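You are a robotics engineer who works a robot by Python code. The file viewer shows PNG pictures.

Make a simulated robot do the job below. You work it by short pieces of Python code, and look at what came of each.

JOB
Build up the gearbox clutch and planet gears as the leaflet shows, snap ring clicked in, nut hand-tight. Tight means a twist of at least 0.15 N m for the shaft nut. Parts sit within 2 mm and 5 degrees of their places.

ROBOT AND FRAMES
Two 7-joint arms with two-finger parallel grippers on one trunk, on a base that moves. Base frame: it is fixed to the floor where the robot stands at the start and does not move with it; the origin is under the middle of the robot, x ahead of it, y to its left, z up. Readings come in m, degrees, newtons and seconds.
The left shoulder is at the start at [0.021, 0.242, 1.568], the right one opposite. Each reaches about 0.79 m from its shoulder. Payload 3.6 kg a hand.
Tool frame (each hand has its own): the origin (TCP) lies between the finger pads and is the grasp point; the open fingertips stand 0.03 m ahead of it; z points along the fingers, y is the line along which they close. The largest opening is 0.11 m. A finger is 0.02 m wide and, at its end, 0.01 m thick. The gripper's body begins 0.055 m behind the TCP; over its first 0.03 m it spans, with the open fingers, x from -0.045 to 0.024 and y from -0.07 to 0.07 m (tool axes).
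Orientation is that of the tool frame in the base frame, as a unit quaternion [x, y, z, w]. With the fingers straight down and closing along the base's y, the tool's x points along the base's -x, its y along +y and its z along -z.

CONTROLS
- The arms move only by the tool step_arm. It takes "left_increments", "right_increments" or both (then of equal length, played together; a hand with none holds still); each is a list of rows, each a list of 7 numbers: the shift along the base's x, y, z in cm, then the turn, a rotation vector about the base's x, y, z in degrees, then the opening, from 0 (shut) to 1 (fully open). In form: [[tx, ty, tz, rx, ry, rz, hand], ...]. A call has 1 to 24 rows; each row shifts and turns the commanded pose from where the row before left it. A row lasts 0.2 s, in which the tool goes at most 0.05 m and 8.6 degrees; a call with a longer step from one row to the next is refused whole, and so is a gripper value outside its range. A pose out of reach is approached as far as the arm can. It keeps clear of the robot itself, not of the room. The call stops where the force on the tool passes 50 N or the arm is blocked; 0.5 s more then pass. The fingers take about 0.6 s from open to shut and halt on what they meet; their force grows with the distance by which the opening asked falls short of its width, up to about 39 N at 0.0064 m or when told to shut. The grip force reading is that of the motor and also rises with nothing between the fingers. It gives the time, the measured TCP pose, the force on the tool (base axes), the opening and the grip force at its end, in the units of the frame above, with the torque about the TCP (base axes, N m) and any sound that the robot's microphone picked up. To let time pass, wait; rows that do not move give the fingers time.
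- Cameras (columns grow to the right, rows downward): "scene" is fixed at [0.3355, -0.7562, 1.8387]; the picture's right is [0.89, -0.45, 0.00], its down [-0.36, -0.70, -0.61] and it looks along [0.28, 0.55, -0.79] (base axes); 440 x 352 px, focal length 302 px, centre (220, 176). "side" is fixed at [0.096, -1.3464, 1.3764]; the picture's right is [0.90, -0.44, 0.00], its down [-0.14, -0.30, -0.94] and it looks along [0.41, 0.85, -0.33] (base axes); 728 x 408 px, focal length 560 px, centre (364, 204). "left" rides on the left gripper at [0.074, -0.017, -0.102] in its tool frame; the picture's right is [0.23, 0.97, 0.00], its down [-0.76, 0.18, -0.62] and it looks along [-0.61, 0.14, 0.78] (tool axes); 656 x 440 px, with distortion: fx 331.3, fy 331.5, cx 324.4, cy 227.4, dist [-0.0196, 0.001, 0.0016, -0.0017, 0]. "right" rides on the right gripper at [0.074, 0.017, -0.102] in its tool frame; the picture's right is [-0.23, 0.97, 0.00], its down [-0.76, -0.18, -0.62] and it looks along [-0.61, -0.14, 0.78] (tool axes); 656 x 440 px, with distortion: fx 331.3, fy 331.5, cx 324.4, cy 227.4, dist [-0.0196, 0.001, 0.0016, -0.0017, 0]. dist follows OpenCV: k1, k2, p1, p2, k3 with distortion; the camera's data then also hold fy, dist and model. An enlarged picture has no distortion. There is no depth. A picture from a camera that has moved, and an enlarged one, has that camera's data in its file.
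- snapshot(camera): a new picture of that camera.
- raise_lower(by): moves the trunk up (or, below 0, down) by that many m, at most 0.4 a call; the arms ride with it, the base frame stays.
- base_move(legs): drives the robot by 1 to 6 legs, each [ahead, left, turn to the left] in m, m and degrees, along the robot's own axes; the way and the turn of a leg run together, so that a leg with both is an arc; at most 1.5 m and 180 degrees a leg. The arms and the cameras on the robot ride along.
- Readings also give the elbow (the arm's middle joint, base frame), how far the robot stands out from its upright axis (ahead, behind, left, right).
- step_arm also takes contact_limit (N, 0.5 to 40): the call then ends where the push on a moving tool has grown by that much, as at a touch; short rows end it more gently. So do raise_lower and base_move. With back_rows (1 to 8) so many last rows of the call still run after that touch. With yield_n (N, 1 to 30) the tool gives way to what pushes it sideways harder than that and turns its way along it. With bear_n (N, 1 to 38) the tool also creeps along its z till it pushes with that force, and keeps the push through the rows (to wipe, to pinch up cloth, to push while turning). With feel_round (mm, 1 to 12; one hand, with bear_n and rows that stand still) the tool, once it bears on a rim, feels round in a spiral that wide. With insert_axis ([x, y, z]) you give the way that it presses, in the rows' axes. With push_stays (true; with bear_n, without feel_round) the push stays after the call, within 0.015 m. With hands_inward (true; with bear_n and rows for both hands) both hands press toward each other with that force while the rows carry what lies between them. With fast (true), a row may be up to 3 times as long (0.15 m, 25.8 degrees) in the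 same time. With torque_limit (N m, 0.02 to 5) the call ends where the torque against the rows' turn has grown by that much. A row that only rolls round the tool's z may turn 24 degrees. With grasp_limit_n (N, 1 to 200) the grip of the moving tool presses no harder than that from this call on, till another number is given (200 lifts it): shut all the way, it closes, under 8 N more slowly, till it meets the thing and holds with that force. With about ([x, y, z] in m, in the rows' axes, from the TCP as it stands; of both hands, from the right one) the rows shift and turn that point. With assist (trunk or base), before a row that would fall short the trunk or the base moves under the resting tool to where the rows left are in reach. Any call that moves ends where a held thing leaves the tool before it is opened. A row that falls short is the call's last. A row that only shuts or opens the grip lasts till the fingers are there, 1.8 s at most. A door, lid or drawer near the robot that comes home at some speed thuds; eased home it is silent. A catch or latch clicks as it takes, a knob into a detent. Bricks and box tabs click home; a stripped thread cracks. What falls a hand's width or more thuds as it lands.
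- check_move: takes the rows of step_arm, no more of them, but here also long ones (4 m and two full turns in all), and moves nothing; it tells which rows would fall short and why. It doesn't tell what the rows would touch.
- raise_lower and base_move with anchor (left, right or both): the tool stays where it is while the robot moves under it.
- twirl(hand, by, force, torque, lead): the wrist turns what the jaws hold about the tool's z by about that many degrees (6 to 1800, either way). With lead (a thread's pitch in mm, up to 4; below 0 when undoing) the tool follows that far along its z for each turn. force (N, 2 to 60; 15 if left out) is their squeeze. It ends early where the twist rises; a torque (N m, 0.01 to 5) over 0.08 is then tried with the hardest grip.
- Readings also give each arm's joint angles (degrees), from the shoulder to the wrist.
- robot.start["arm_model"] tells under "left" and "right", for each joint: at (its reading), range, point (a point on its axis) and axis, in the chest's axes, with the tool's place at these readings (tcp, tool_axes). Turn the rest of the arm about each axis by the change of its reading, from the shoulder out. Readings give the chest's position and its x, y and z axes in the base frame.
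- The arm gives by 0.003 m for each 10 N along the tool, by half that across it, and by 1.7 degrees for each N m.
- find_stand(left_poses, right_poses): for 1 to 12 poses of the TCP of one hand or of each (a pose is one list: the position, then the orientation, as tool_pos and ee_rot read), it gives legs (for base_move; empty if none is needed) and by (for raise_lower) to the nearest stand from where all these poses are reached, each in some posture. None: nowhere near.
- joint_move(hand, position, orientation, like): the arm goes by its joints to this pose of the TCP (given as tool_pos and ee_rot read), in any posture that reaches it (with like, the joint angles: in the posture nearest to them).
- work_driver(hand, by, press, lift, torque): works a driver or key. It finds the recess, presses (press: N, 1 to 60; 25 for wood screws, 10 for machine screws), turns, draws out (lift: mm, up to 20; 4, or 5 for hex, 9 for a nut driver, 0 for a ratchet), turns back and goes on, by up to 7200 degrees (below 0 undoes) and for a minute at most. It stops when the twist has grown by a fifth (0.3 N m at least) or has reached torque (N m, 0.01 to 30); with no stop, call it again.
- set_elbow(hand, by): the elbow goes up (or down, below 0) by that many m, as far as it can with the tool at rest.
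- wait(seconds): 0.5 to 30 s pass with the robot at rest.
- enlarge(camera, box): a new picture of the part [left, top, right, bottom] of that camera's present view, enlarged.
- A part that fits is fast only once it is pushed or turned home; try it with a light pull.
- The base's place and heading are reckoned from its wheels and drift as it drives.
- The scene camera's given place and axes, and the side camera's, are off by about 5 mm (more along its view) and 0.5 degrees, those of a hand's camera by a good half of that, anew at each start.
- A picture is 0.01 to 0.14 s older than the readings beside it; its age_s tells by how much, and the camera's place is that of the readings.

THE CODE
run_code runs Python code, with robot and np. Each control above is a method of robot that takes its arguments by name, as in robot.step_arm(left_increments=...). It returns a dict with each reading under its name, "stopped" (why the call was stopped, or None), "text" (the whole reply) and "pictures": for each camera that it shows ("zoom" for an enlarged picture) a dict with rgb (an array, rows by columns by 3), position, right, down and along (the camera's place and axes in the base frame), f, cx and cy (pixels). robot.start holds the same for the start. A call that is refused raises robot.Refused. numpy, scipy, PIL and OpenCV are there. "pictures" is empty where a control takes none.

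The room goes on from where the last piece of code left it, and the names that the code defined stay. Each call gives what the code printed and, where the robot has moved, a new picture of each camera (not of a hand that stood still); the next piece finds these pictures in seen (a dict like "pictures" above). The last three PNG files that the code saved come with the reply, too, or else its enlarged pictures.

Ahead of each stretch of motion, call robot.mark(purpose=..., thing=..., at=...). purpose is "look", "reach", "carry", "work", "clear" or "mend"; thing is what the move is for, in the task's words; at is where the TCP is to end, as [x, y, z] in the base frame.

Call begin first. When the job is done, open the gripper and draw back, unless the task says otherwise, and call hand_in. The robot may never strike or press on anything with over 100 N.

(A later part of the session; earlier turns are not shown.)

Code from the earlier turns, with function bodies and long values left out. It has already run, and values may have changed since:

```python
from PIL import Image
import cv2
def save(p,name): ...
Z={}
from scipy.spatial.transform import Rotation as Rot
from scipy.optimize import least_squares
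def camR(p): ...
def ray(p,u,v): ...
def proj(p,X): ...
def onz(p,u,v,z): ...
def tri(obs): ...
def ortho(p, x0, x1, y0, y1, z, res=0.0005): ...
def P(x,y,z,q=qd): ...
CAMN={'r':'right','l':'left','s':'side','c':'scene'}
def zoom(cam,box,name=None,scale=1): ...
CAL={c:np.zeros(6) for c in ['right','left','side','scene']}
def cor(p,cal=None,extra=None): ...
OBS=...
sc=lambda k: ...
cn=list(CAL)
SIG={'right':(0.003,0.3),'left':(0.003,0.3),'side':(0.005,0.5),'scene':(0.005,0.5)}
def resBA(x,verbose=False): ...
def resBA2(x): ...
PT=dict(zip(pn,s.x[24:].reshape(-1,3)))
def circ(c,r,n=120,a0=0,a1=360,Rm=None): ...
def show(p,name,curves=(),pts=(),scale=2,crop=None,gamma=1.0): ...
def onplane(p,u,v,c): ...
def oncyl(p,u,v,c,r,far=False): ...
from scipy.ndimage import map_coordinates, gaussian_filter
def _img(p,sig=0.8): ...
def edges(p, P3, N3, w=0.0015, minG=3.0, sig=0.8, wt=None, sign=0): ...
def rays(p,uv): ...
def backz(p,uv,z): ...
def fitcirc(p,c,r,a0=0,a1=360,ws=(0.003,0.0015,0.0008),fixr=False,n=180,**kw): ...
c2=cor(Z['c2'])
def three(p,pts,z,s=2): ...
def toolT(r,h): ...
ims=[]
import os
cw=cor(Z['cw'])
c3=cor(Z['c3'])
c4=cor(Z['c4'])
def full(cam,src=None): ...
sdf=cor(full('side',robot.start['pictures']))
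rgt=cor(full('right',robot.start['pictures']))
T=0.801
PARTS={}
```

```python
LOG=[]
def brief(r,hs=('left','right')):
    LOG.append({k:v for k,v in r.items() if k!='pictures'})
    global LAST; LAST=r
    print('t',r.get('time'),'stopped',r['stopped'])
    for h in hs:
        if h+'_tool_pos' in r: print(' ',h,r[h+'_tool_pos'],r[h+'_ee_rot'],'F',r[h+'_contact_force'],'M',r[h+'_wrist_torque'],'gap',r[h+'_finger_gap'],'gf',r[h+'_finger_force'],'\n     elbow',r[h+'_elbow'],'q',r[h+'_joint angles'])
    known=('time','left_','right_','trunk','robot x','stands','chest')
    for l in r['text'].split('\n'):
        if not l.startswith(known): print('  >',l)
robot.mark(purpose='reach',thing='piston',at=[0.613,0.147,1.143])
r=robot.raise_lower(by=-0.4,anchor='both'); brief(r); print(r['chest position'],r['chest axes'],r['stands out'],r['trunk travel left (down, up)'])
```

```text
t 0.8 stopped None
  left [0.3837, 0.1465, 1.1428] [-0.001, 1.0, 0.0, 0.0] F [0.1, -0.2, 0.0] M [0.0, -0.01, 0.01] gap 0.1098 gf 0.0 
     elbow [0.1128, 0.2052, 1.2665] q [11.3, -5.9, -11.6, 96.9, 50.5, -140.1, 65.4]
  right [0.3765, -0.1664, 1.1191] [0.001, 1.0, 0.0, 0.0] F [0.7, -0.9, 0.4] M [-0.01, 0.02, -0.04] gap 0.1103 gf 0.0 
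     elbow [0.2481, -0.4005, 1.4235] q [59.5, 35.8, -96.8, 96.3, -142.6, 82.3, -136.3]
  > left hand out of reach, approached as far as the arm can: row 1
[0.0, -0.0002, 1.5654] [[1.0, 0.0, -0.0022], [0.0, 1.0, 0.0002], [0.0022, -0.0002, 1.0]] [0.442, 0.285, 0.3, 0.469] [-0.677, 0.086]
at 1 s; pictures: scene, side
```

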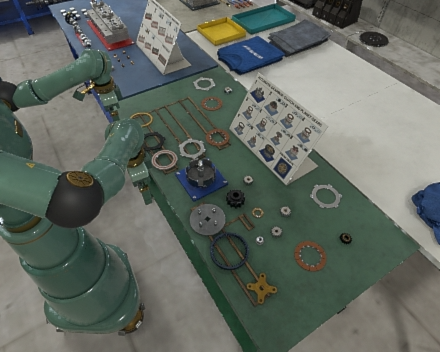

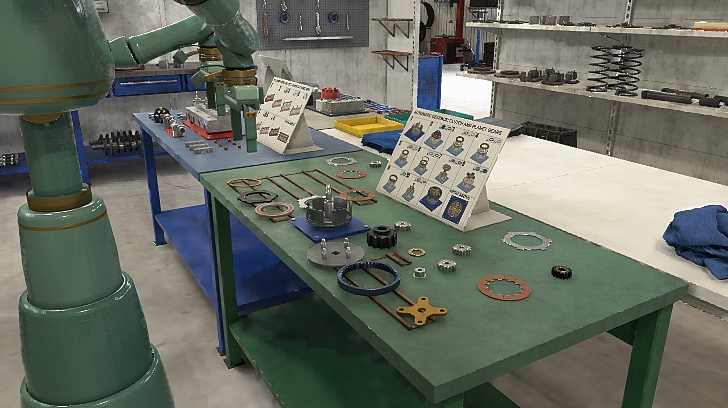

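```python
AM=robot.start['arm_model']
def fk(h,q,full=False):
    m=AM[h]; R=np.eye(3); t=np.zeros(3); pts=[];axs=[]
    for i in range(7):
        a=np.array(m['axis'][i]); a=a/np.linalg.norm(a); p0=np.array(m['point'][i])
        pts.append(R@p0+t); axs.append(R@a)
        Ri=Rot.from_rotvec(a*np.radians(q[i]-m['at'][i])).as_matrix()
        t=R@(p0-Ri@p0)+t; R=R@Ri
    pos=R@np.array(m['tcp'])+t; Rt=R@np.array(m['tool_axes']).T
    return (pos,Rt,np.array(pts),np.array(axs)) if full else (pos,Rt)
RD=np.diag([-1.,1,-1])
def Rz(a): return Rot.from_euler('z',a,degrees=True).as_matrix()
def Rtool(yaw,lean=0): return Rz(yaw)@Rot.from_euler('y',-lean,degrees=True).as_matrix()@RD   # lean>0: fingers point ahead
def swivel(h,pts):
    S,E,W=pts[1],pts[3],pts[5]; u=(W-S)/np.linalg.norm(W-S); dn=np.array([0,0,-1.]); dn=dn-u*(dn@u); dn/=np.linalg.norm(dn)
    out=np.cross(u,dn)*(1 if h=='left' else -1); e=E-S
    return np.degrees(np.arctan2(e@out,e@dn))
def ik(h,pos,R,q0,sw=None):
    rg=np.array(AM[h]['range'])
    def f(q):
        p,Rt,pts,ax=fk(h,q,True)
        r=np.r_[(p-pos)*1000,Rot.from_matrix(Rt@R.T).as_rotvec()*200,(q-q0)*0.002]
        if sw is not None: r=np.r_[r,(swivel(h,pts)-sw)*0.1]
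        return r
    s=least_squares(f,np.clip(q0,rg[:,0]+.1,rg[:,1]-.1),bounds=(rg[:,0],rg[:,1]),max_nfev=60)
    p,Rt,pts,ax=fk(h,s.x,True)
    return s.x,np.linalg.norm(p-pos),pts
for h in ('left','right'):
    q=np.array(LAST[h+'_joint angles']); p,Rt,pts,ax=fk(h,q,True); print(h,p+LAST['chest position'],swivel(h,pts))
def scan(h,base,head,zs,targets,sws=(45,70,90,110)):
    for sw in sws:
        q=np.array(LAST[h+'_joint angles'],float)
        for nm,pos,yaw,*ln in targets:
            pc=Rz(-head)@(np.array(pos)-[base[0],base[1],zs]); q,e,pts=ik(h,pc,Rtool(yaw-head,*ln),q,sw)
            print(sw,nm,np.round(q).astype(int),'err %.3f'%e,'elbow',np.round(Rz(head)@pts[3]+[base[0],base[1],zs],2),'sw %.0f'%swivel(h,pts))
scan('left',(0.23,0),0,1.17,[('now',(0.613,0.147,1.143),0),('now-.12',(0.613,0.147,1.02),0),('piston',(0.53,0.159,0.838),0),('drum hi',(0.634,-0.008,0.98),0),('drum',(0.634,-0.008,0.87),0),('steel1',(0.67,0.17,0.838),0),('fric1',(0.809,0.182,0.838),0)],(45,80,110))
```

```text
left [0.3845 0.146  1.1446] -3.9872542928539105
right [ 0.3766 -0.166   1.122 ] 88.68298040818708
45 now [  32  -23  -12  126   34 -164   59] err 0.100 elbow [0.43 0.11 0.94] sw -12
45 now-.12 [  19  -23  -10  125   41 -164   64] err 0.065 elbow [0.37 0.12 0.91] sw -18
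45 piston [  -3  -23   -5  127   46 -164   63] err 0.011 elbow [0.26 0.12 0.88] sw -27
45 drum hi [  31  -23  -25   97   67 -164  102] err 0.052 elbow [0.42 0.11 0.94] sw -5
45 drum [  26  -23  -23   89   64 -164   99] err 0.011 elbow [0.4  0.11 0.93] sw -9
45 steel1 [  26  -19    5   95   53 -164   67] err 0.000 elbow [0.4  0.15 0.92] sw -20
45 fric1 [  62    9  -46   42   80 -112   58] err 0.000 elbow [0.53 0.27 1.04] sw 45
80 now [  32  -23  -12  126   34 -164   59] err 0.100 elbow [0.43 0.11 0.94] sw -12
80 now-.12 [  19  -23  -10  125   41 -164   64] err 0.065 elbow [0.37 0.12 0.91] sw -18
80 piston [  -3  -23   -5  127   46 -164   63] err 0.011 elbow [0.26 0.12 0.88] sw -27
80 drum hi [  31  -23  -25   97   67 -164  102] err 0.052 elbow [0.42 0.11 0.94] sw -5
80 drum [  26  -23  -23   89   64 -164  100] err 0.011 elbow [0.4  0.11 0.93] sw -9
80 steel1 [  26  -18    5   95   53 -164   67] err 0.001 elbow [0.4  0.15 0.91] sw -20
80 fric1 [ 73  14 -81  42 105 -97  57] err 0.000 elbow [0.55 0.29 1.08] sw 80
110 now [  32  -23  -12  126   34 -164   59] err 0.100 elbow [0.43 0.11 0.94] sw -12
110 now-.12 [  19  -23  -10  125   41 -164   64] err 0.065 elbow [0.37 0.12 0.91] sw -18
110 piston [  -3  -23   -5  127   46 -164   63] err 0.011 elbow [0.26 0.12 0.88] sw -27
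110 drum hi [  31  -23  -25   97   67 -164  102] err 0.053 elbow [0.42 0.11 0.94] sw -5
110 drum [  26  -23  -23   89   64 -164  100] err 0.011 elbow [0.4  0.11 0.93] sw -9
110 steel1 [  26  -18    5   95   53 -164   67] err 0.001 elbow [0.4  0.15 0.91] sw -19
110 fric1 [  83   13 -112   42  127  -82   52] err 0.000 elbow [0.56 0.29 1.12] sw 110
at 1 s; pictures: none, as the robot has not moved
```

```python
def swing(h,q,sw1,verbose=False):
    p,R,pts,ax=fk(h,q,True); s0=swivel(h,pts)
    for s_ in np.linspace(s0,sw1,int(abs(sw1-s0)/10)+2)[1:]:
        q,e,pts=ik(h,p,R,q,s_)
        if verbose: print(round(s_),np.round(q).astype(int),round(e,4),np.round(pts[3]+LAST['chest position'],3))
    return q
def track(h,q,pos,R,sw,n=8):
    p0,R0,pts,ax=fk(h,q,True); rv=Rot.from_matrix(R@R0.T).as_rotvec(); s0=swivel(h,pts)
    for a in np.linspace(0,1,n+1)[1:]:
        q,e,pts=ik(h,p0+(pos-p0)*a,Rot.from_rotvec(rv*a).as_matrix()@R0,q,s0+(sw-s0)*a)
    return q,e,pts
def scan(h,q0,base,head,zs,targets,sws=(45,70,90,110)):
    for sw in sws:
        q=np.array(q0,float)
        for nm,pos,yaw,*ln in targets:
            pc=Rz(-head)@(np.array(pos)-[base[0],base[1],zs]); q,e,pts=track(h,q,pc,Rtool(yaw-head,*ln),sw)
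            print(sw,nm,np.round(q).astype(int),'err %.3f'%e,'elbow',np.round(Rz(head)@pts[3]+[base[0],base[1],zs],2),'sw %.0f'%swivel(h,pts))
qL=swing('left',np.array(LAST['left_joint angles']),110,True)
qL=swing('left',qL,85)
scan('left',qL,(0.23,0),0,1.17,[('now',(0.613,0.147,1.143),0),('now-.12',(0.613,0.147,1.02),0),('piston',(0.53,0.159,0.838),0),('drum hi',(0.634,-0.008,0.98),0),('drum',(0.634,-0.008,0.87),0),('steel1',(0.67,0.17,0.838),0),('fric1',(0.809,0.182,0.838),0)],(80,110))
scan('right',LAST['right_joint angles'],(0.23,0),0,1.17,[('now',(0.607,-0.167,1.12),0),('hub',(0.713,-0.17,0.86),0),('drum hi',(0.634,-0.008,0.98),0),('drum',(0.634,-0.008,0.87),0)],(80,110))
```

```text
6 [  13    1  -18   97   59 -140   73] 0.0 [0.117 0.236 1.268]
15 [  16    7  -25   97   66 -138   79] 0.0 [0.129 0.268 1.273]
25 [  19   13  -32   97   71 -134   84] 0.0 [0.142 0.297 1.283]
34 [  23   19  -40   97   75 -128   87] 0.0 [0.158 0.324 1.297]
44 [  28   24  -48   97   78 -122   89] 0.0 [0.176 0.346 1.315]
53 [  34   28  -57   97   81 -115   91] 0.0 [0.194 0.365 1.337]
63 [  41   31  -67   97   83 -107   92] 0.0 [0.213 0.379 1.361]
72 [ 49  33 -78  97  85 -99  93] 0.0 [0.232 0.387 1.388]
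82 [ 57  34 -89  97  87 -91  94] 0.0 [0.251 0.39  1.416]
91 [  65   33 -100   97   89  -83   94] 0.0 [0.269 0.388 1.445]
101 [  73   31 -111   97   90  -74   94] 0.0 [0.285 0.38  1.473]
110 [  80   28 -121   97   92  -66   94] 0.0 [0.299 0.367 1.501]
80 now [  99   35  -71  106  162 -144  132] err 0.000 elbow [0.52 0.4  1.22] sw 80
80 now-.12 [  84   38  -76  114  135 -127  120] err 0.000 elbow [0.51 0.41 1.15] sw 80
80 piston [  60   44  -86  126   96 -107  115] err 0.000 elbow [0.46 0.44 1.05] sw 80
80 drum hi [  83   10  -82   92  124 -120  122] err 0.000 elbow [0.56 0.27 1.14] sw 80
80 drum [  73   10  -89   88  107 -106  112] err 0.000 elbow [0.55 0.27 1.08] sw 80
80 steel1 [  65   36  -82   95  102 -103   91] err 0.000 elbow [0.5  0.4  1.06] sw 80
80 fric1 [ 73  14 -81  42 105 -97  57] err 0.000 elbow [0.55 0.29 1.08] sw 80
110 now [ 127   35 -107  106  154 -107   99] err 0.000 elbow [0.47 0.4  1.33] sw 110
110 now-.12 [ 115   36 -112  114  132  -91   98] err 0.000 elbow [0.5  0.4  1.27] sw 110
110 piston [  93   37 -124  126   92  -74  113] err 0.000 elbow [0.51 0.41 1.17] sw 110
110 drum hi [ 104    9 -107   92  130  -90  106] err 0.000 elbow [0.55 0.26 1.24] sw 110
110 drum [  93    6 -114   88  116  -78  103] err 0.000 elbow [0.56 0.25 1.17] sw 110
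110 steel1 [  90   32 -117   95  109  -74   84] err 0.000 elbow [0.53 0.39 1.16] sw 110
110 fric1 [  83   13 -112   42  127  -82   52] err 0.000 elbow [0.56 0.29 1.12] sw 110
80 now [  97   39  -72  110 -131  140 -160] err 0.000 elbow [ 0.51 -0.42  1.21] sw 80
80 hub [  70   31  -81   84 -140  105 -161] err 0.000 elbow [ 0.51 -0.38  1.08] sw 80
80 drum hi [  83   13  -81   95 -138  121 -141] err 0.000 elbow [ 0.56 -0.29  1.14] sw 80
80 drum [  73   13  -88   91 -141  107 -136] err 0.000 elbow [ 0.55 -0.28  1.08] sw 80
110 now [ 127   39 -110  110  -94  103 -147] err 0.000 elbow [ 0.46 -0.42  1.32] sw 110
110 hub [  92   29 -115   84 -108   78 -147] err 0.000 elbow [ 0.54 -0.37  1.17] sw 110
110 drum hi [ 104   12 -107   95 -103   89 -127] err 0.000 elbow [ 0.55 -0.28  1.24] sw 110
110 drum [  93    9 -114   91 -109   78 -121] err 0.000 elbow [ 0.56 -0.26  1.18] sw 110
at 1 s; pictures: none, as the robot has not moved
```

```python
robot.mark(purpose='reach',thing='piston',at=[0.613,0.147,1.01])
r=robot.set_elbow(hand='left',by=0.18); brief(r,['left'])
if r['left_elbow'][2]>1.38:
    r=robot.raise_lower(by=-0.27,anchor='both'); brief(r); print(r['chest position'],r['chest axes'],r['stands out'],r['trunk travel left (down, up)'])
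```

```text
t 3.1 stopped None
  left [0.3835, 0.1467, 1.1434] [-0.001, 1.0, 0.0, 0.0] F [-0.3, 0.4, -0.5] M [0.0, 0.01, 0.0] gap 0.1098 gf 0.0 
     elbow [0.2683, 0.389, 1.4437] q [65.1, 33.2, -100.0, 97.2, 88.9, -83.3, 94.3]
t 7.8 stopped None
  left [0.3829, 0.1467, 1.1434] [-0.001, 1.0, 0.0, 0.0] F [1.2, 0.6, -0.2] M [-0.02, -0.01, -0.01] gap 0.1098 gf 0.2 
     elbow [0.2989, 0.4221, 1.3363] q [105.1, 40.5, -94.6, 119.1, 132.7, -107.0, 112.2]
  right [0.3764, -0.1665, 1.1195] [0.001, 1.0, 0.0, 0.0] F [-0.2, 0.3, 0.1] M [0.01, -0.03, 0.02] gap 0.1103 gf 0.0 
     elbow [0.2886, -0.4406, 1.2933] q [94.1, 44.8, -86.1, 122.5, -125.5, 114.3, -139.9]
[0.0245, 0.0002, 1.2933] [[0.9976, 0.0, -0.0698], [0.0, 1.0, 0.0], [0.0698, 0.0, 0.9976]] [0.44, 0.285, 0.485, 0.504] [-0.407, 0.356]
at 8 s; pictures: scene, side
```

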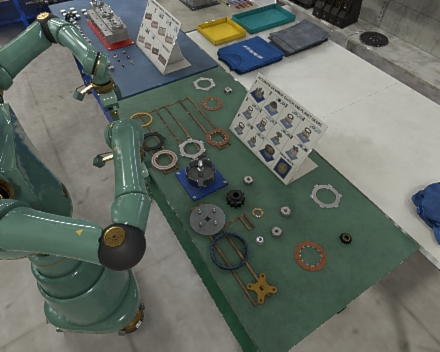

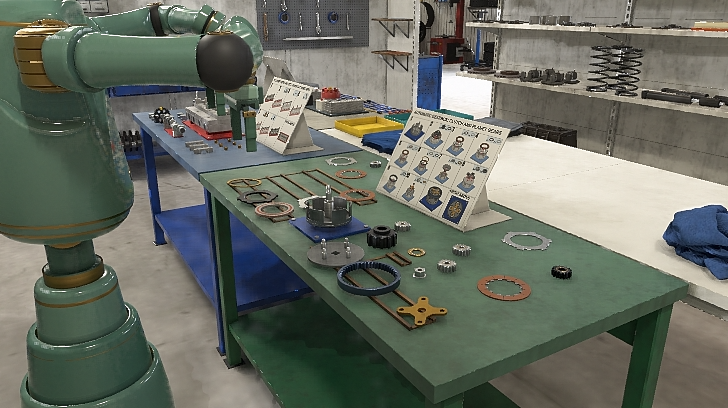

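```python
def snap(cam):
    p=robot.snapshot(camera=cam)['pictures'][cam]; p['cam']=cam; return p
print('barrel',onplane(cor(full('side')),134,197,[0,0,0]),onplane(cor(full('side')),103,85,[0,0,0]))
for h,k,box in [('right','r1',[390,130,540,280]),('left','l1',[110,120,260,270])]:
    p=zoom(h,box); 
    a=cv2.cvtColor(Z[k]['rgb'],cv2.COLOR_RGB2GRAY).astype(np.float32); b=cv2.cvtColor(p['rgb'],cv2.COLOR_RGB2GRAY).astype(np.float32)
    u,v=(164,165) if h=='right' else (482,118)
    sh=cv2.phaseCorrelate(a[v-32:v+32,u-32:u+32].copy(),b[v-32:v+32,u-32:u+32].copy())
    X=PT['B1'] if h=='right' else PT['B2']
    print(h,p['position']-Z[k]['position'],np.degrees(Rot.from_matrix(camR(p)@camR(Z[k]).T).as_rotvec()),'seen shift',sh[0],'pred',proj(cor(p),X)-proj(cor(Z[k]),X))
robot.mark(purpose='reach',thing='piston',at=[0.593,0.147,1.143])
r=robot.base_move(legs=[[0.21,0,0]]); brief(r); print(r['robot x, y, heading'],r['chest position'])
```

```text
barrel (np.float64(0.1503802148956714), np.float64(0.9543007189658996)) (np.float64(0.12090307258546018), np.float64(1.215892772541643))
right [0.0001 0.0013 0.0006] [-0.1406 -0.029  -0.1522] seen shift (0.33775307198491333, -0.48538875486084976) pred [[ 0.5268 -1.5867]]
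left [-0.0004 -0.0002  0.0005] [-0.0219 -0.0146  0.0138] seen shift (1.1008466974641067, -0.25182799734677985) pred [[0.849  0.0679]]
t 10.9 stopped None
  left [0.5962, 0.1451, 1.143] [-0.001, 1.0, 0.0, 0.0] F [-0.1, -0.1, 0.5] M [0.01, -0.01, 0.02] gap 0.1098 gf 0.0 
     elbow [0.5061, 0.421, 1.3371] q [105.0, 40.5, -94.6, 119.1, 132.6, -107.0, 112.2]
  right [0.5876, -0.1668, 1.1198] [0.001, 1.0, 0.0, 0.0] F [-0.2, 0.8, -0.3] M [0.03, 0.03, -0.05] gap 0.1103 gf 0.1 
     elbow [0.4991, -0.4414, 1.2916] q [94.0, 44.8, -86.1, 122.5, -125.6, 114.2, -139.9]
[0.2155, 0.0005, -0.0] [0.2352, 0.0007, 1.2926]
at 11 s; pictures: scene, right, left, side, 064_zoom.png, 065_zoom.png
```

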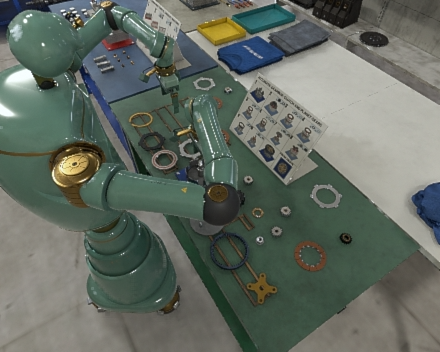

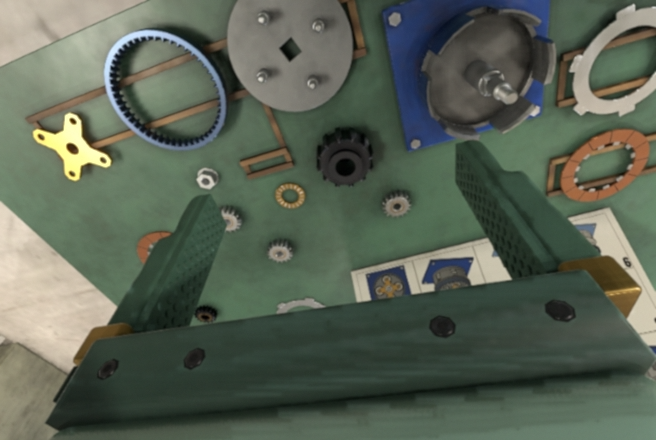

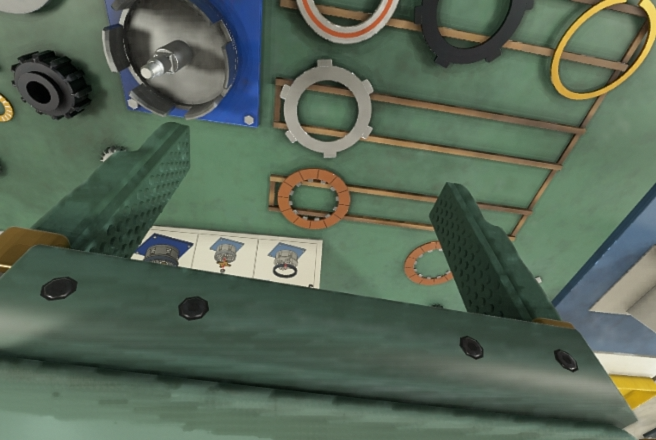

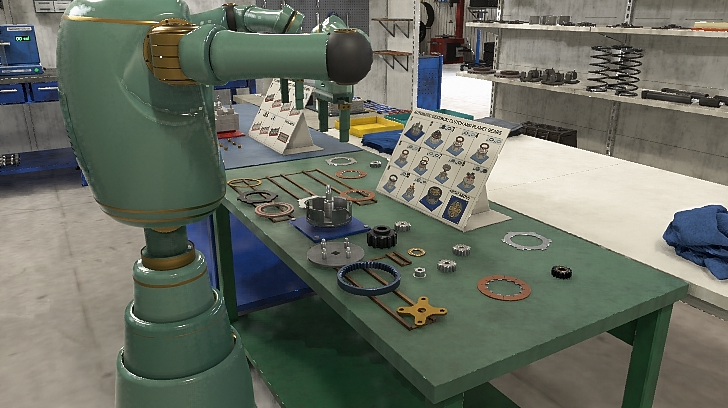

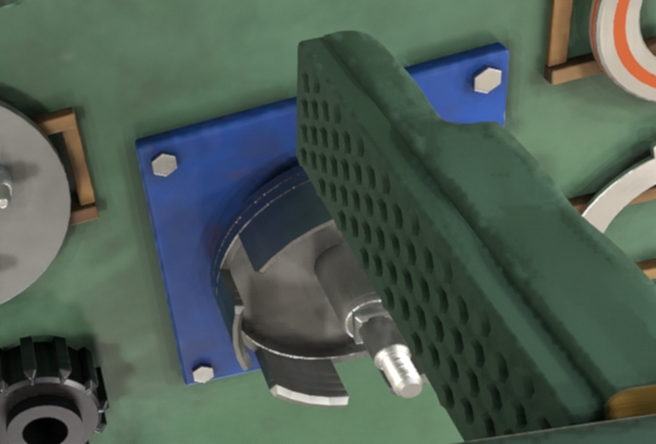

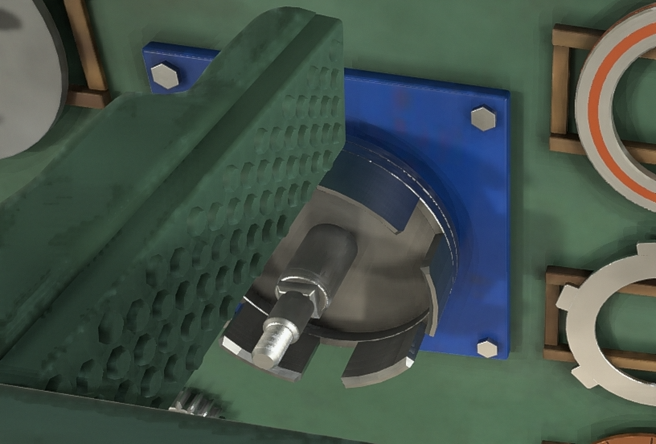

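```python
Z['r5']=zoom('right',[375,0,575,160],'l1.png',2)
Z['l5']=zoom('left',[90,0,275,135],'l2.png',2)
Z['l6']=zoom('left',[255,50,400,240],'l3.png',2)
Z['r6']=zoom('right',[180,0,420,275]); Z['r7']=zoom('right',[20,20,240,200]); Z['l7']=zoom('left',[400,0,656,110])
ST1=dict(LAST)
```

```text
at 11 s; pictures: l1.png, l2.png, l3.png
```

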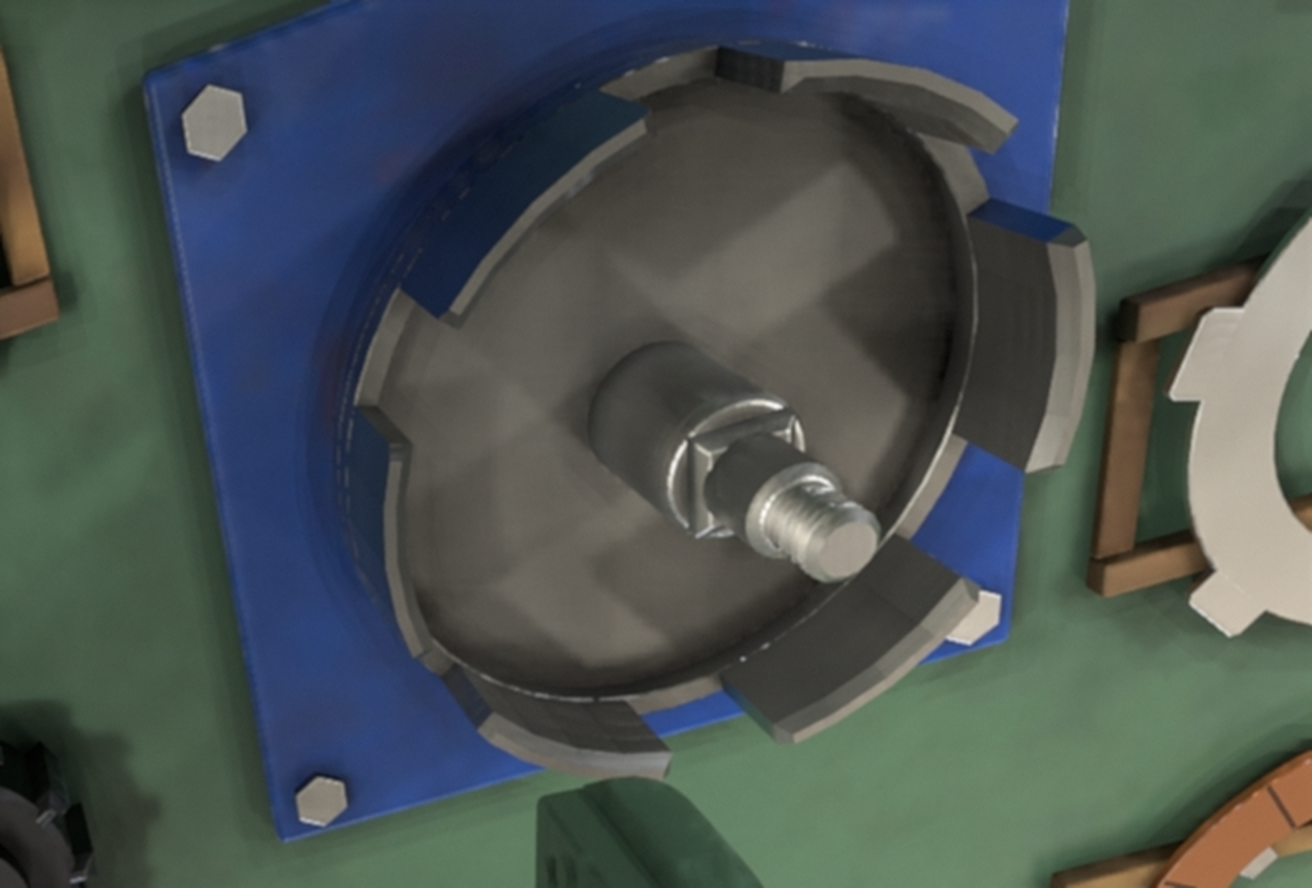

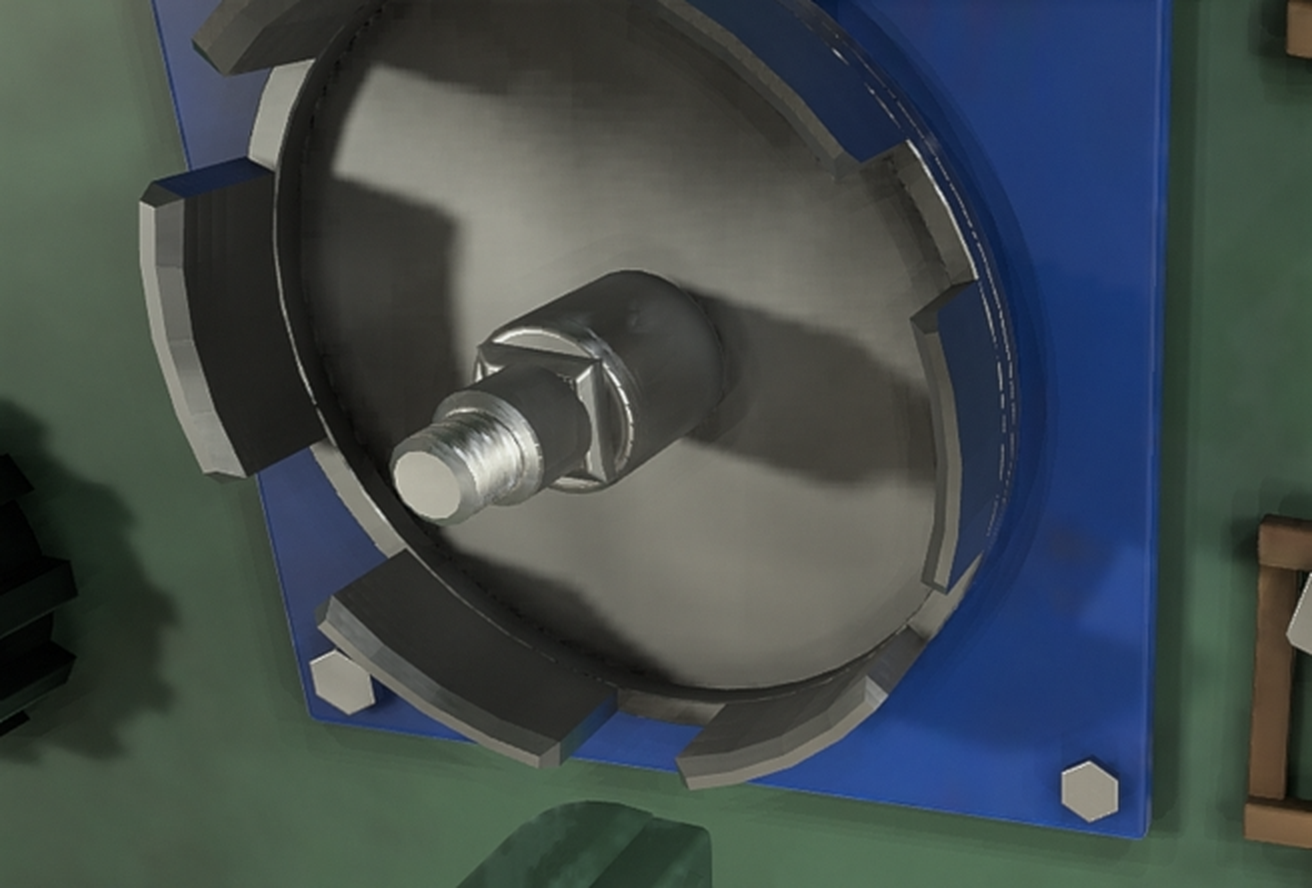

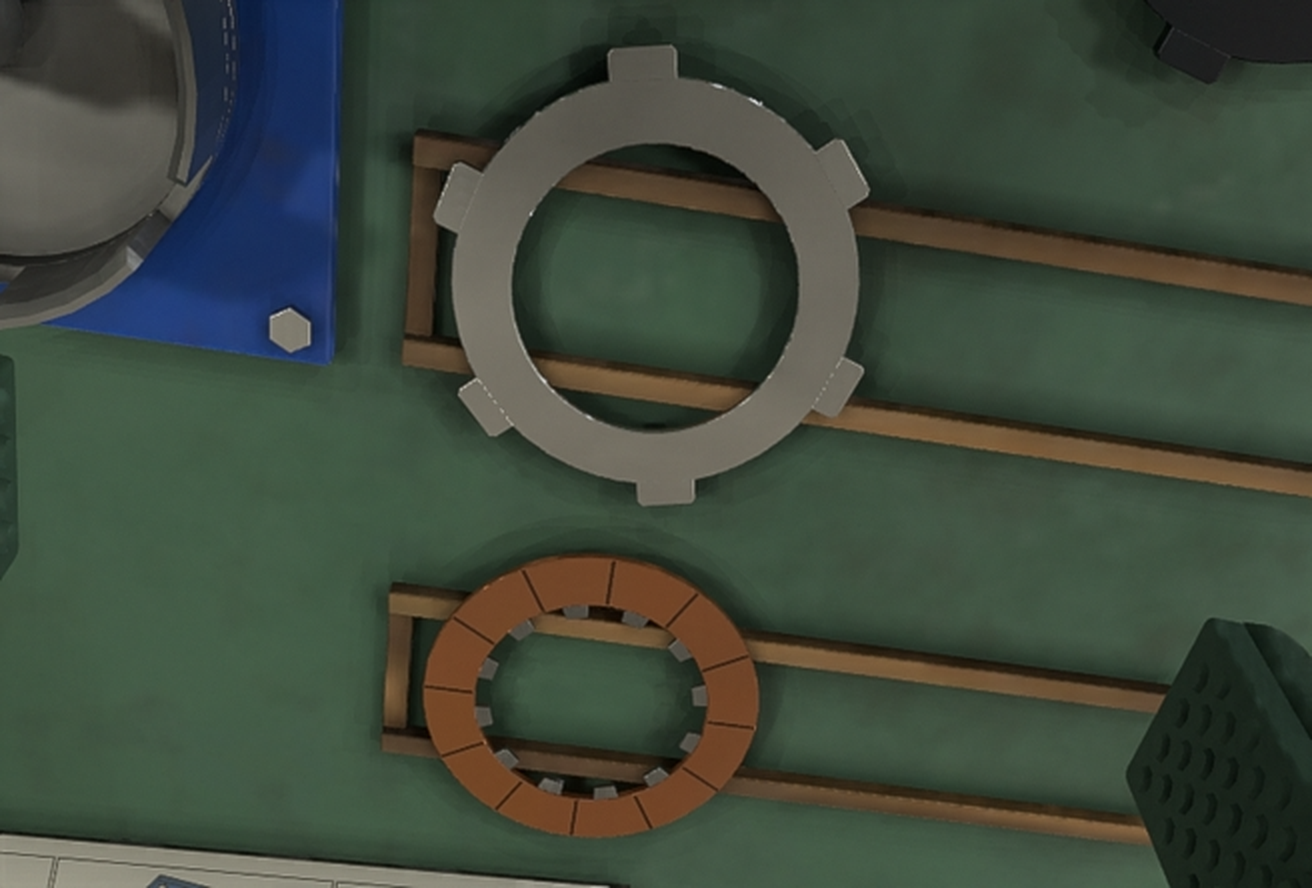

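```python
lib=r'''
def edges2(p,P,Tn,w,minG=3.0,sig=0.8,wt=None,sign=0,inm=True):
    """P points, Tn tangents; w search half-width (m at the point, or px if inm False)"""
    im=_img(p,sig); H,W=im.shape[:2]
    uv=proj(p,P); tt=proj(p,P+Tn*1e-4)-uv; tt/=np.linalg.norm(tt,axis=1)[:,None]+1e-12
    nn=np.stack([tt[:,1],-tt[:,0]],1); dep=(P-p['position'])@np.array(p['along'])
    d=np.maximum(w*p['f']/dep,1.5) if inm else np.full(len(P),w)
    ok=(uv[:,0]>4)&(uv[:,0]<W-4)&(uv[:,1]>4)&(uv[:,1]<H-4)&(dep>0)
    if not ok.any(): return np.zeros(0,int),np.zeros((0,2)),np.zeros((0,2))
    I=np.where(ok)[0]; D=d[I].max(); s_=np.arange(-D-0.5,D+0.51,0.25)
    q=uv[I,None]+s_[None,:,None]*nn[I,None]-0.5; pr=0
    for o in(-1,0,1):
        qq=q+o*tt[I,None]; pr=pr+np.stack([map_coordinates(im[...,c],[qq[...,1],qq[...,0]],order=1,mode='nearest') for c in range(3)],-1)/3
    gv=pr[:,4:]-pr[:,:-4]; sm=s_[2:-2]
    if wt is not None:
        g=gv@np.array(wt,float); g=np.abs(g) if sign==0 else g*sign
    else: g=np.linalg.norm(gv,axis=2)
    pk=np.zeros_like(g,bool); pk[:,1:-1]=(g[:,1:-1]>=g[:,2:])&(g[:,1:-1]>g[:,:-2])&(g[:,1:-1]>minG)
    sc_=np.where(pk&(np.abs(sm)[None]<=d[I,None]),np.sqrt(np.maximum(g,0))*np.exp(-0.5*(sm[None]/d[I,None])**2),0)
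    j=sc_.argmax(1); a=np.arange(len(I)); good=sc_[a,j]>0; j=np.clip(j,1,g.shape[1]-2)
    den=g[a,j-1]-2*g[a,j]+g[a,j+1]; off=np.where(den<0,0.5*(g[a,j-1]-g[a,j+1])/np.minimum(den,-1e-9),0)
    m=uv[I]+(sm[j]+off*0.25)[:,None]*nn[I]
    return I[good],m[good],nn[I][good]
def mcirc(r,z,a0=0,a1=360,n=None,c=(0,0)):
    n=n or max(12,int(2*np.pi*r*(a1-a0)/360/0.0012)); a=np.radians(np.linspace(a0,a1,n,endpoint=(a1-a0)<360))
    return np.c_[c[0]+r*np.cos(a),c[1]+r*np.sin(a),0*a+z,-np.sin(a),np.cos(a),0*a]
def mline(A,B,n=None,m=0.1):
    A=np.array(A,float);B=np.array(B,float); L=np.linalg.norm(B-A); n=n or max(3,int(L/0.0012))
    s=np.linspace(m,1-m,n)[:,None]; return np.c_[A+(B-A)*s,np.tile((B-A)/L,(n,1))]
def mpoly(V,z,closed=True,**k):
    V=[[v[0],v[1],z] for v in V]; return np.vstack([mline(V[i],V[(i+1)%len(V)],**k) for i in range(len(V)-(0 if closed else 1))])
def mrot(M,a): R=Rz(a); return np.c_[M[:,:3]@R.T,M[:,3:]@R.T]
def mx(M,t,R=np.eye(3)): return np.c_[M[:,:3]@R.T+t,M[:,3:]@R.T]
def occ_box(o,X,t,R,lo,hi):
    a=(o-t)@R; b=(X-t)@R; d=b-a; d=np.where(np.abs(d)<1e-12,1e-12,d)
    t1=(np.array(lo)-a)/d; t2=(np.array(hi)-a)/d; tn=np.minimum(t1,t2).max(1); tf=np.maximum(t1,t2).min(1)
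    return (tn<tf)&(tn<0.995)&(tf>0)
def occ_hand(o,X,t,R,gap,m=0.0015):
    g=gap/2; r=occ_box(o,X,t,R,[-0.045,-0.075,-0.09],[0.026,0.075,-0.044])
    for s in(1,-1):
        for th,z0,z1 in((0.010,0,0.03),(0.016,-0.05,0.004)):
            y=sorted([s*(g-m),s*(g+th+m)]); r|=occ_box(o,X,t,R,[-0.01-m,y[0],z0],[0.01+m,y[1],z1+m])
    return r
def occ_ann(o,X,c,r0,r1,zs):
    r=np.zeros(len(X),bool)
    for z in zs:
        s=(z-o[2])/(X[:,2]-o[2]); Q=o+(X-o)*s[:,None]; rr=np.linalg.norm(Q[:,:2]-np.array(c)[:2],axis=1)
        r|=(s>0)&(s<0.998)&(rr>=r0)&(rr<=r1)
    return r
def occ_cyl(o,X,c,r,z0,z1): return occ_ann(o,X,c,0,r,np.linspace(z0,z1,int((z1-z0)/0.002)+2))
def fitm(views,M,t0,R0=None,free='xy',ws=(0.003,0.0015,0.0007),prior=None,fs=None,**kw):
    """views: list of (picture, occ or None). M: model (N,6) or function(p,t,R). free: x y z a(yaw) u v(tilts)"""
    t0=np.array(t0,float); R0=np.eye(3) if R0 is None else R0; ix=['xyzuva'.index(c) for c in free]; x=np.zeros(6)
    def pose(x): return t0+x[:3],Rot.from_rotvec(x[3:]).as_matrix()@R0
    for w in ws:
        t,R=pose(x); D=[]
        for p,oc in views:
            Mm=M(p,t,R) if callable(M) else M
            Wd=mx(Mm,t,R); keep=np.ones(len(Mm),bool) if oc is None else ~oc(np.array(p['position']),Wd[:,:3])
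            Mm=Mm[keep];Wd=Wd[keep]; I,m,nn=edges2(p,Wd[:,:3],Wd[:,3:],w,**kw)
            D.append((p,Mm[I,:3],m,nn,((Wd[I,:3]-p['position'])@np.array(p['along']))/p['f'],Wd))
        def f(y,raw=False):
            xx=x.copy(); xx[ix]=y; t,R=pose(xx)
            e=np.concatenate([((proj(p,Pm@R.T+t)-m)*nn).sum(1)*k for p,Pm,m,nn,k,_ in D if len(Pm)])
            if raw: return e
            sg=fs or max(w/5,0.00012); e=np.sign(e)*np.sqrt(np.log1p((e/sg)**2))*0.5
            return np.r_[e,[xx['xyzuva'.index(c)]/s for c,s in (prior or {}).items()]]
        s_=least_squares(f,x[ix],x_scale=[0.001 if i<3 else 0.02 for i in ix]); x[ix]=s_.x
    e=f(x[ix],True); inl=np.abs(e)<0.0003; t,R=pose(x)
    try: sd_=np.sqrt(np.diag(np.linalg.inv(s_.jac.T@s_.jac)))
    except Exception: sd_=np.zeros(len(ix))
    info=dict(n=sum(len(d[5]) for d in D),found=len(e),inl=int(inl.sum()),rms=round(float(np.sqrt((e[inl]**2).mean())*1000),3),d=np.r_[x[:3]*1000,np.degrees(x[3:])].round(2),sd=np.array([s*(1000 if i<3 else 57.3) for s,i in zip(sd_,ix)]).round(2))
    global FITD; FITD=[(d[0],d[1]@R.T+t,d[2]) for d in D]
    return t,R,info
def showfit(name,i=0,scale=2,gamma=0.8,extra=()):
    p,Wp,m=FITD[i]; show(p,name,[Wp]+list(extra),[m],scale=scale,gamma=gamma)
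def yawof(R): return float(np.degrees(np.arctan2(R[1,0],R[0,0])))
def orthoimg(p,c,half,z,name,res=0.00015,gamma=0.8):
    im=ortho(p,c[0]-half,c[0]+half,c[1]-half,c[1]+half,z,res); im=(255*(im/255.)**gamma).astype(np.uint8)
    if name: Image.fromarray(im).save(name)
    return im
'''
exec(lib)
for k in Z: Z[k].setdefault('cam',CAMN[k[0]])
show(cor(Z['r6']),'l1.png',scale=2); show(cor(Z['r7']),'l2.png',scale=2)
```

```text
at 11 s; pictures: l1.png, l2.png
```

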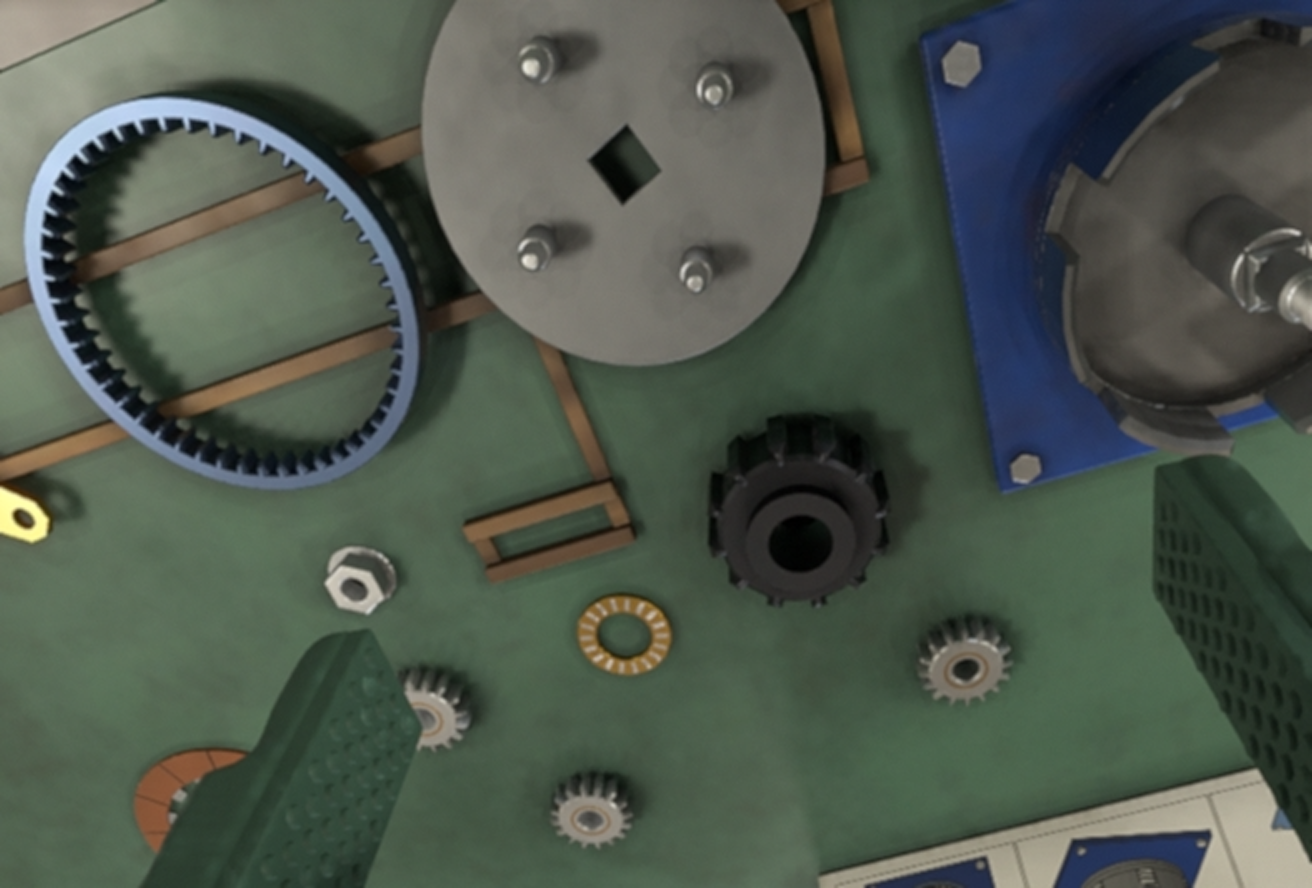

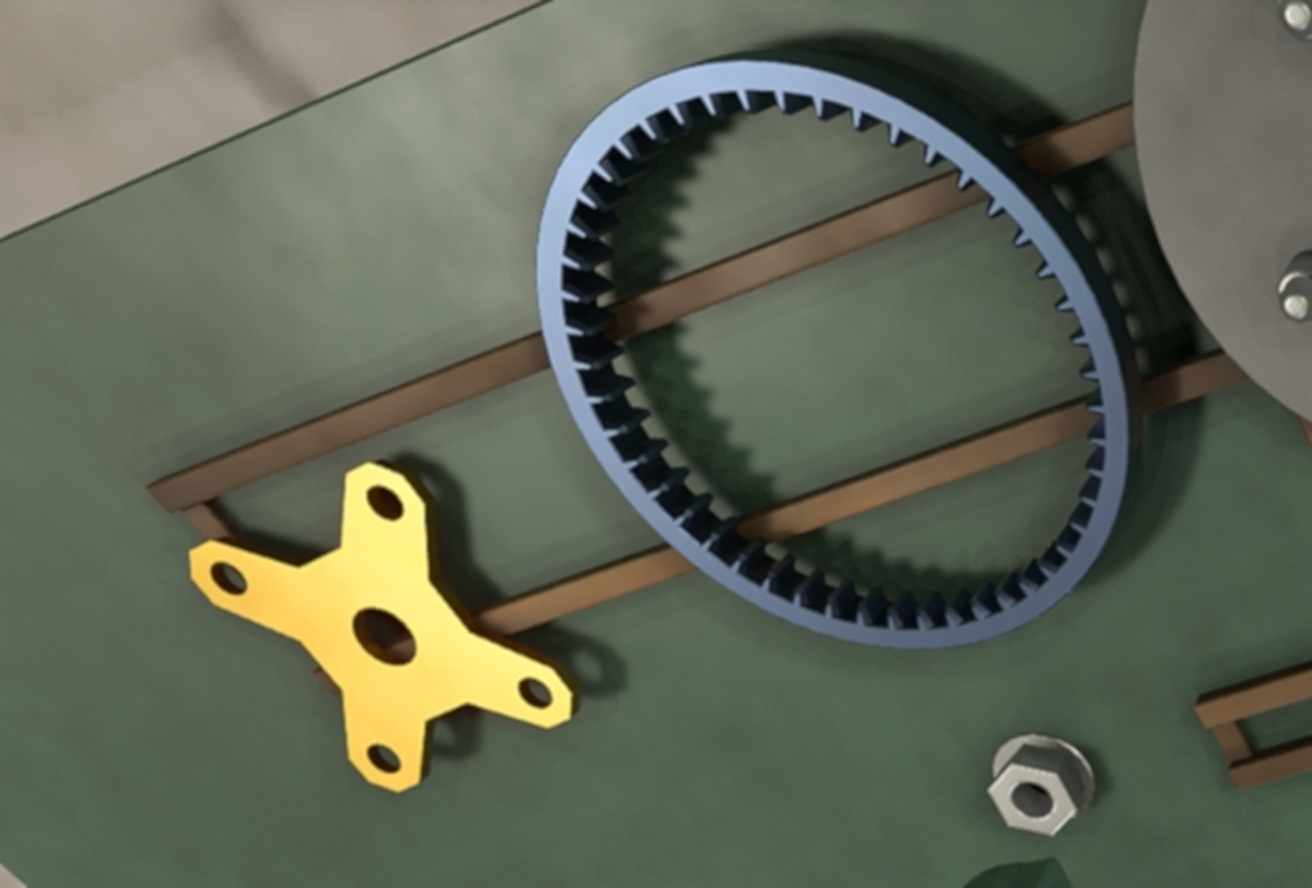

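```python
add={'B1':[('r5',215,123),('r6',961,63)],'B3':[('r5',322,801),('r6',1026,469)],'ST':[('r5',848,548),('l5',428,484)],'B4':[('l5',1090,791),('l6',290,330)],
'Q1':[('r6',627,124)],'Q2':[('r6',661,169)],'Q3':[('r6',624,206)],'Q4':[('r6',588,161)],'P1':[('r6',714,94)],'P2':[('r6',696,283)],'P3':[('r6',530,67)],'P4':[('r6',527,261)],
'hub':[('r6',800,544)],'brg':[('r6',624,636)],'nut':[('r6',354,590),('r7',1032,799)],'pl2':[('r6',590,821)],'pl1':[('r6',965,670),('c2',758,111)],
'S1':[('r7',385,502),('s4',482,598),('c4',80,876)],'S2':[('r7',535,692),('s4',671,507),('c4',187,791)],'S3':[('r7',383,758),('s4',833,607),('c4',280,905)],'S4':[('r7',228,578),('s4',641,703),('c4',171,993)],'S0':[('r7',384,636),('s4',657,602),('c4',180,890)],
'ta':[('l6',610,47),('l2',338,508)],'tb':[('l6',676,45),('l2',396,505)],'tc':[('l6',640,506),('l2',385,811),('sd',235,323)][:2],'td':[('l6',695,503),('l2',433,809)],
'w1':[('r5',400,288),('sd',651,661),('cd',628,712)],'w2':[('r5',357,404),('sd',769,661),('cd',726,709)],'w3':[('l5',909,139),('ld',856,194)],'w4':[('l5',977,281),('ld',940,315)],
'B3b':[('l5',343,682)]}
OBS2={k:list(v) for k,v in OBS.items() if not k.startswith('snap')}
OBS2['ST']=[o for o in OBS2['ST'] if o[0] not in('r1','l1')]
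for k,v in add.items(): OBS2.setdefault(k if k!='B3b' else 'B3',[]).extend(v)
pn=list(OBS2); shots={'r':{'r1':0,'r2':0,'r5':1,'r6':1,'r7':1},'l':{'l1':2,'l2':2,'ld':2,'l3':2,'l5':3,'l6':3}}
shot={**shots['r'],**shots['l']}
keys=sorted({o[0] for v in OBS2.values() for o in v})
X0=[tri([(cor(Z[k]),u/sc(k),v/sc(k)) for k,u,v in OBS2[n]])[0] for n in pn]
def resBA3(x,verbose=False):
    cal={c:x[6*i:6*i+6] for i,c in enumerate(cn)}; ex=x[24:48].reshape(4,6); dr=x[48:51]; X=x[51:].reshape(-1,3); r=[]
    C={}
    for k in keys:
        e=None
        if k in shot:
            e=ex[shot[k]].copy()
            if shot[k] in(1,3):
                rel=Z[k]['position']-np.array([0.21,0,0]); e[:3]+=np.r_[dr[:2],0]+np.cross([0,0,dr[2]],rel); e[5]+=dr[2]
        C[k]=cor({a:b for a,b in Z[k].items() if a[0]!='_' and a!='rgb'},cal,e)
    g=lambda n:X[pn.index(n)]
    for n,Xn in zip(pn,X):
        for k,u,v in OBS2[n]:
            e=(proj(C[k],Xn)[0]*sc(k)-[u,v]); r+=list(e)
            if verbose and np.abs(e).max()>1.7: print(n,k,e)
    for c in cn:
        s=SIG[c]; r+=list(cal[c][:3]/s[0]*np.array([1,1,0.5 if c in('side','scene') else 1]))+list(cal[c][3:]/np.radians(s[1]))
    r+=list((ex[:,:3]/0.0006).ravel())+list((ex[:,3:]/np.radians(0.08)).ravel())+list(dr/[0.004,0.004,0.005])
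    for grp,sg in [(['B1','B2','B3','B4'],1e-4),(['Q1','Q2','Q3','Q4'],2e-4),(['P1','P2','P3','P4'],2e-4),(['pl1','pl2','pl3'],1e-4),(['ta','tb','tc','td'],2e-4),(['w1','w2','w3','w4'],2e-4)]:
        z=np.array([g(n)[2] for n in grp]); r+=list((z-z.mean())/sg)
    r+=list((g('ST')[:2]-X[:4,:2].mean(0))/0.0001)
    r+=[(np.linalg.norm(g(a)-g(b))-0.08)/0.0003 for a,b in[('P1','P4'),('P2','P3'),('S1','S3'),('S2','S4')]]
    return np.array(r)
s=least_squares(resBA3,np.r_[np.concatenate([CAL[c] for c in cn]),np.zeros(27),np.ravel(X0)],loss='soft_l1',x_scale=0.001,max_nfev=25)
resBA3(s.x,True)
for i,c in enumerate(cn): CAL[c]=s.x[6*i:6*i+6].copy(); print(c,CAL[c][:3]*1000,np.degrees(CAL[c][3:]))
print(s.x[24:48].reshape(4,6)*[1000,1000,1000,57.3,57.3,57.3],s.x[48:51]*[1000,1000,57.3])
PT=dict(zip(pn,s.x[51:].reshape(-1,3)))
for n in pn: print(n,PT[n])
print([round(np.linalg.norm(PT[a]-PT[b]),5) for a,b in [('B1','B2'),('B1','B3'),('B2','B4'),('B3','B4'),('P1','P4'),('P2','P3'),('S1','S3'),('S2','S4'),('w1','w2'),('w3','w4'),('ta','tb'),('tc','td'),('ta','td')]])
```

```text
Q4 c2 [ 2.0015 -0.5631]
w1 sd [-2.963   0.1685]
w2 sd [ 3.9561 -0.3051]
right [-3.6858 -2.4292 -3.2752] [-0.0706 -0.2281 -0.1945]
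left [0.8838 1.5585 2.7357] [-0.1663 -0.2146 -0.1685]
side [-0.0017  0.5217  0.2446] [-0.0611 -0.1342  0.0067]
scene [ 3.5369 -2.4768  3.2766] [0.3346 0.2803 0.1544]
[[-0.0065 -0.0459 -0.1103  0.0202 -0.0239 -0.0655]
 [-0.1364 -0.0184  0.1438 -0.0425  0.023   0.0678]
 [ 0.0062  0.0383  0.37    0.003  -0.105   0.0398]
 [ 0.0829  0.0177 -0.4291 -0.0169  0.0638 -0.0389]] [-2.7372 -0.03    0.0975]
B1 [ 0.5659 -0.0893  0.8161]
B2 [0.5536 0.058  0.8161]
B3 [ 0.7132 -0.0771  0.816 ]
B4 [0.7011 0.07   0.8161]
ST [ 0.6334 -0.0096  0.9231]
Q1 [ 0.5579 -0.2009  0.8159]
Q2 [ 0.574  -0.1934  0.8159]
Q3 [ 0.5817 -0.2095  0.8157]
Q4 [ 0.5654 -0.2171  0.8158]
P1 [ 0.5529 -0.169   0.8422]
P2 [ 0.6058 -0.1884  0.8421]
P3 [ 0.5334 -0.2221  0.8422]
P4 [ 0.5862 -0.2417  0.8422]
hub [ 0.7122 -0.1717  0.8428]
brg [ 0.7616 -0.2639  0.8053]
nut [ 0.7049 -0.3713  0.8155]
pl3 [ 0.7783 -0.3705  0.8175]
pl2 [ 0.8606 -0.3111  0.8175]
pl1 [ 0.8073 -0.1103  0.8175]
S1 [ 0.585  -0.5004  0.8113]
S2 [ 0.6406 -0.4919  0.8172]
S3 [ 0.6491 -0.548   0.8176]
S4 [ 0.5936 -0.5564  0.812 ]
S0 [ 0.6172 -0.5243  0.8146]
ta [0.61   0.1424 0.8131]
tb [0.6055 0.1589 0.813 ]
tc [0.7328 0.1791 0.813 ]
td [0.728  0.1953 0.813 ]
w1 [ 0.5977 -0.0608  0.8404]
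w2 [ 0.6167 -0.0697  0.8404]
w3 [0.5896 0.0353 0.8405]
w4 [0.6075 0.0473 0.8404]
[np.float64(0.14785), np.float64(0.14778), np.float64(0.14802), np.float64(0.14761), np.float64(0.07998), np.float64(0.0799), np.float64(0.08008), np.float64(0.08001), np.float64(0.02095), np.float64(0.02157), np.float64(0.0171), np.float64(0.01684), np.float64(0.12925)]
at 11 s; pictures: none, as the robot has not moved
```

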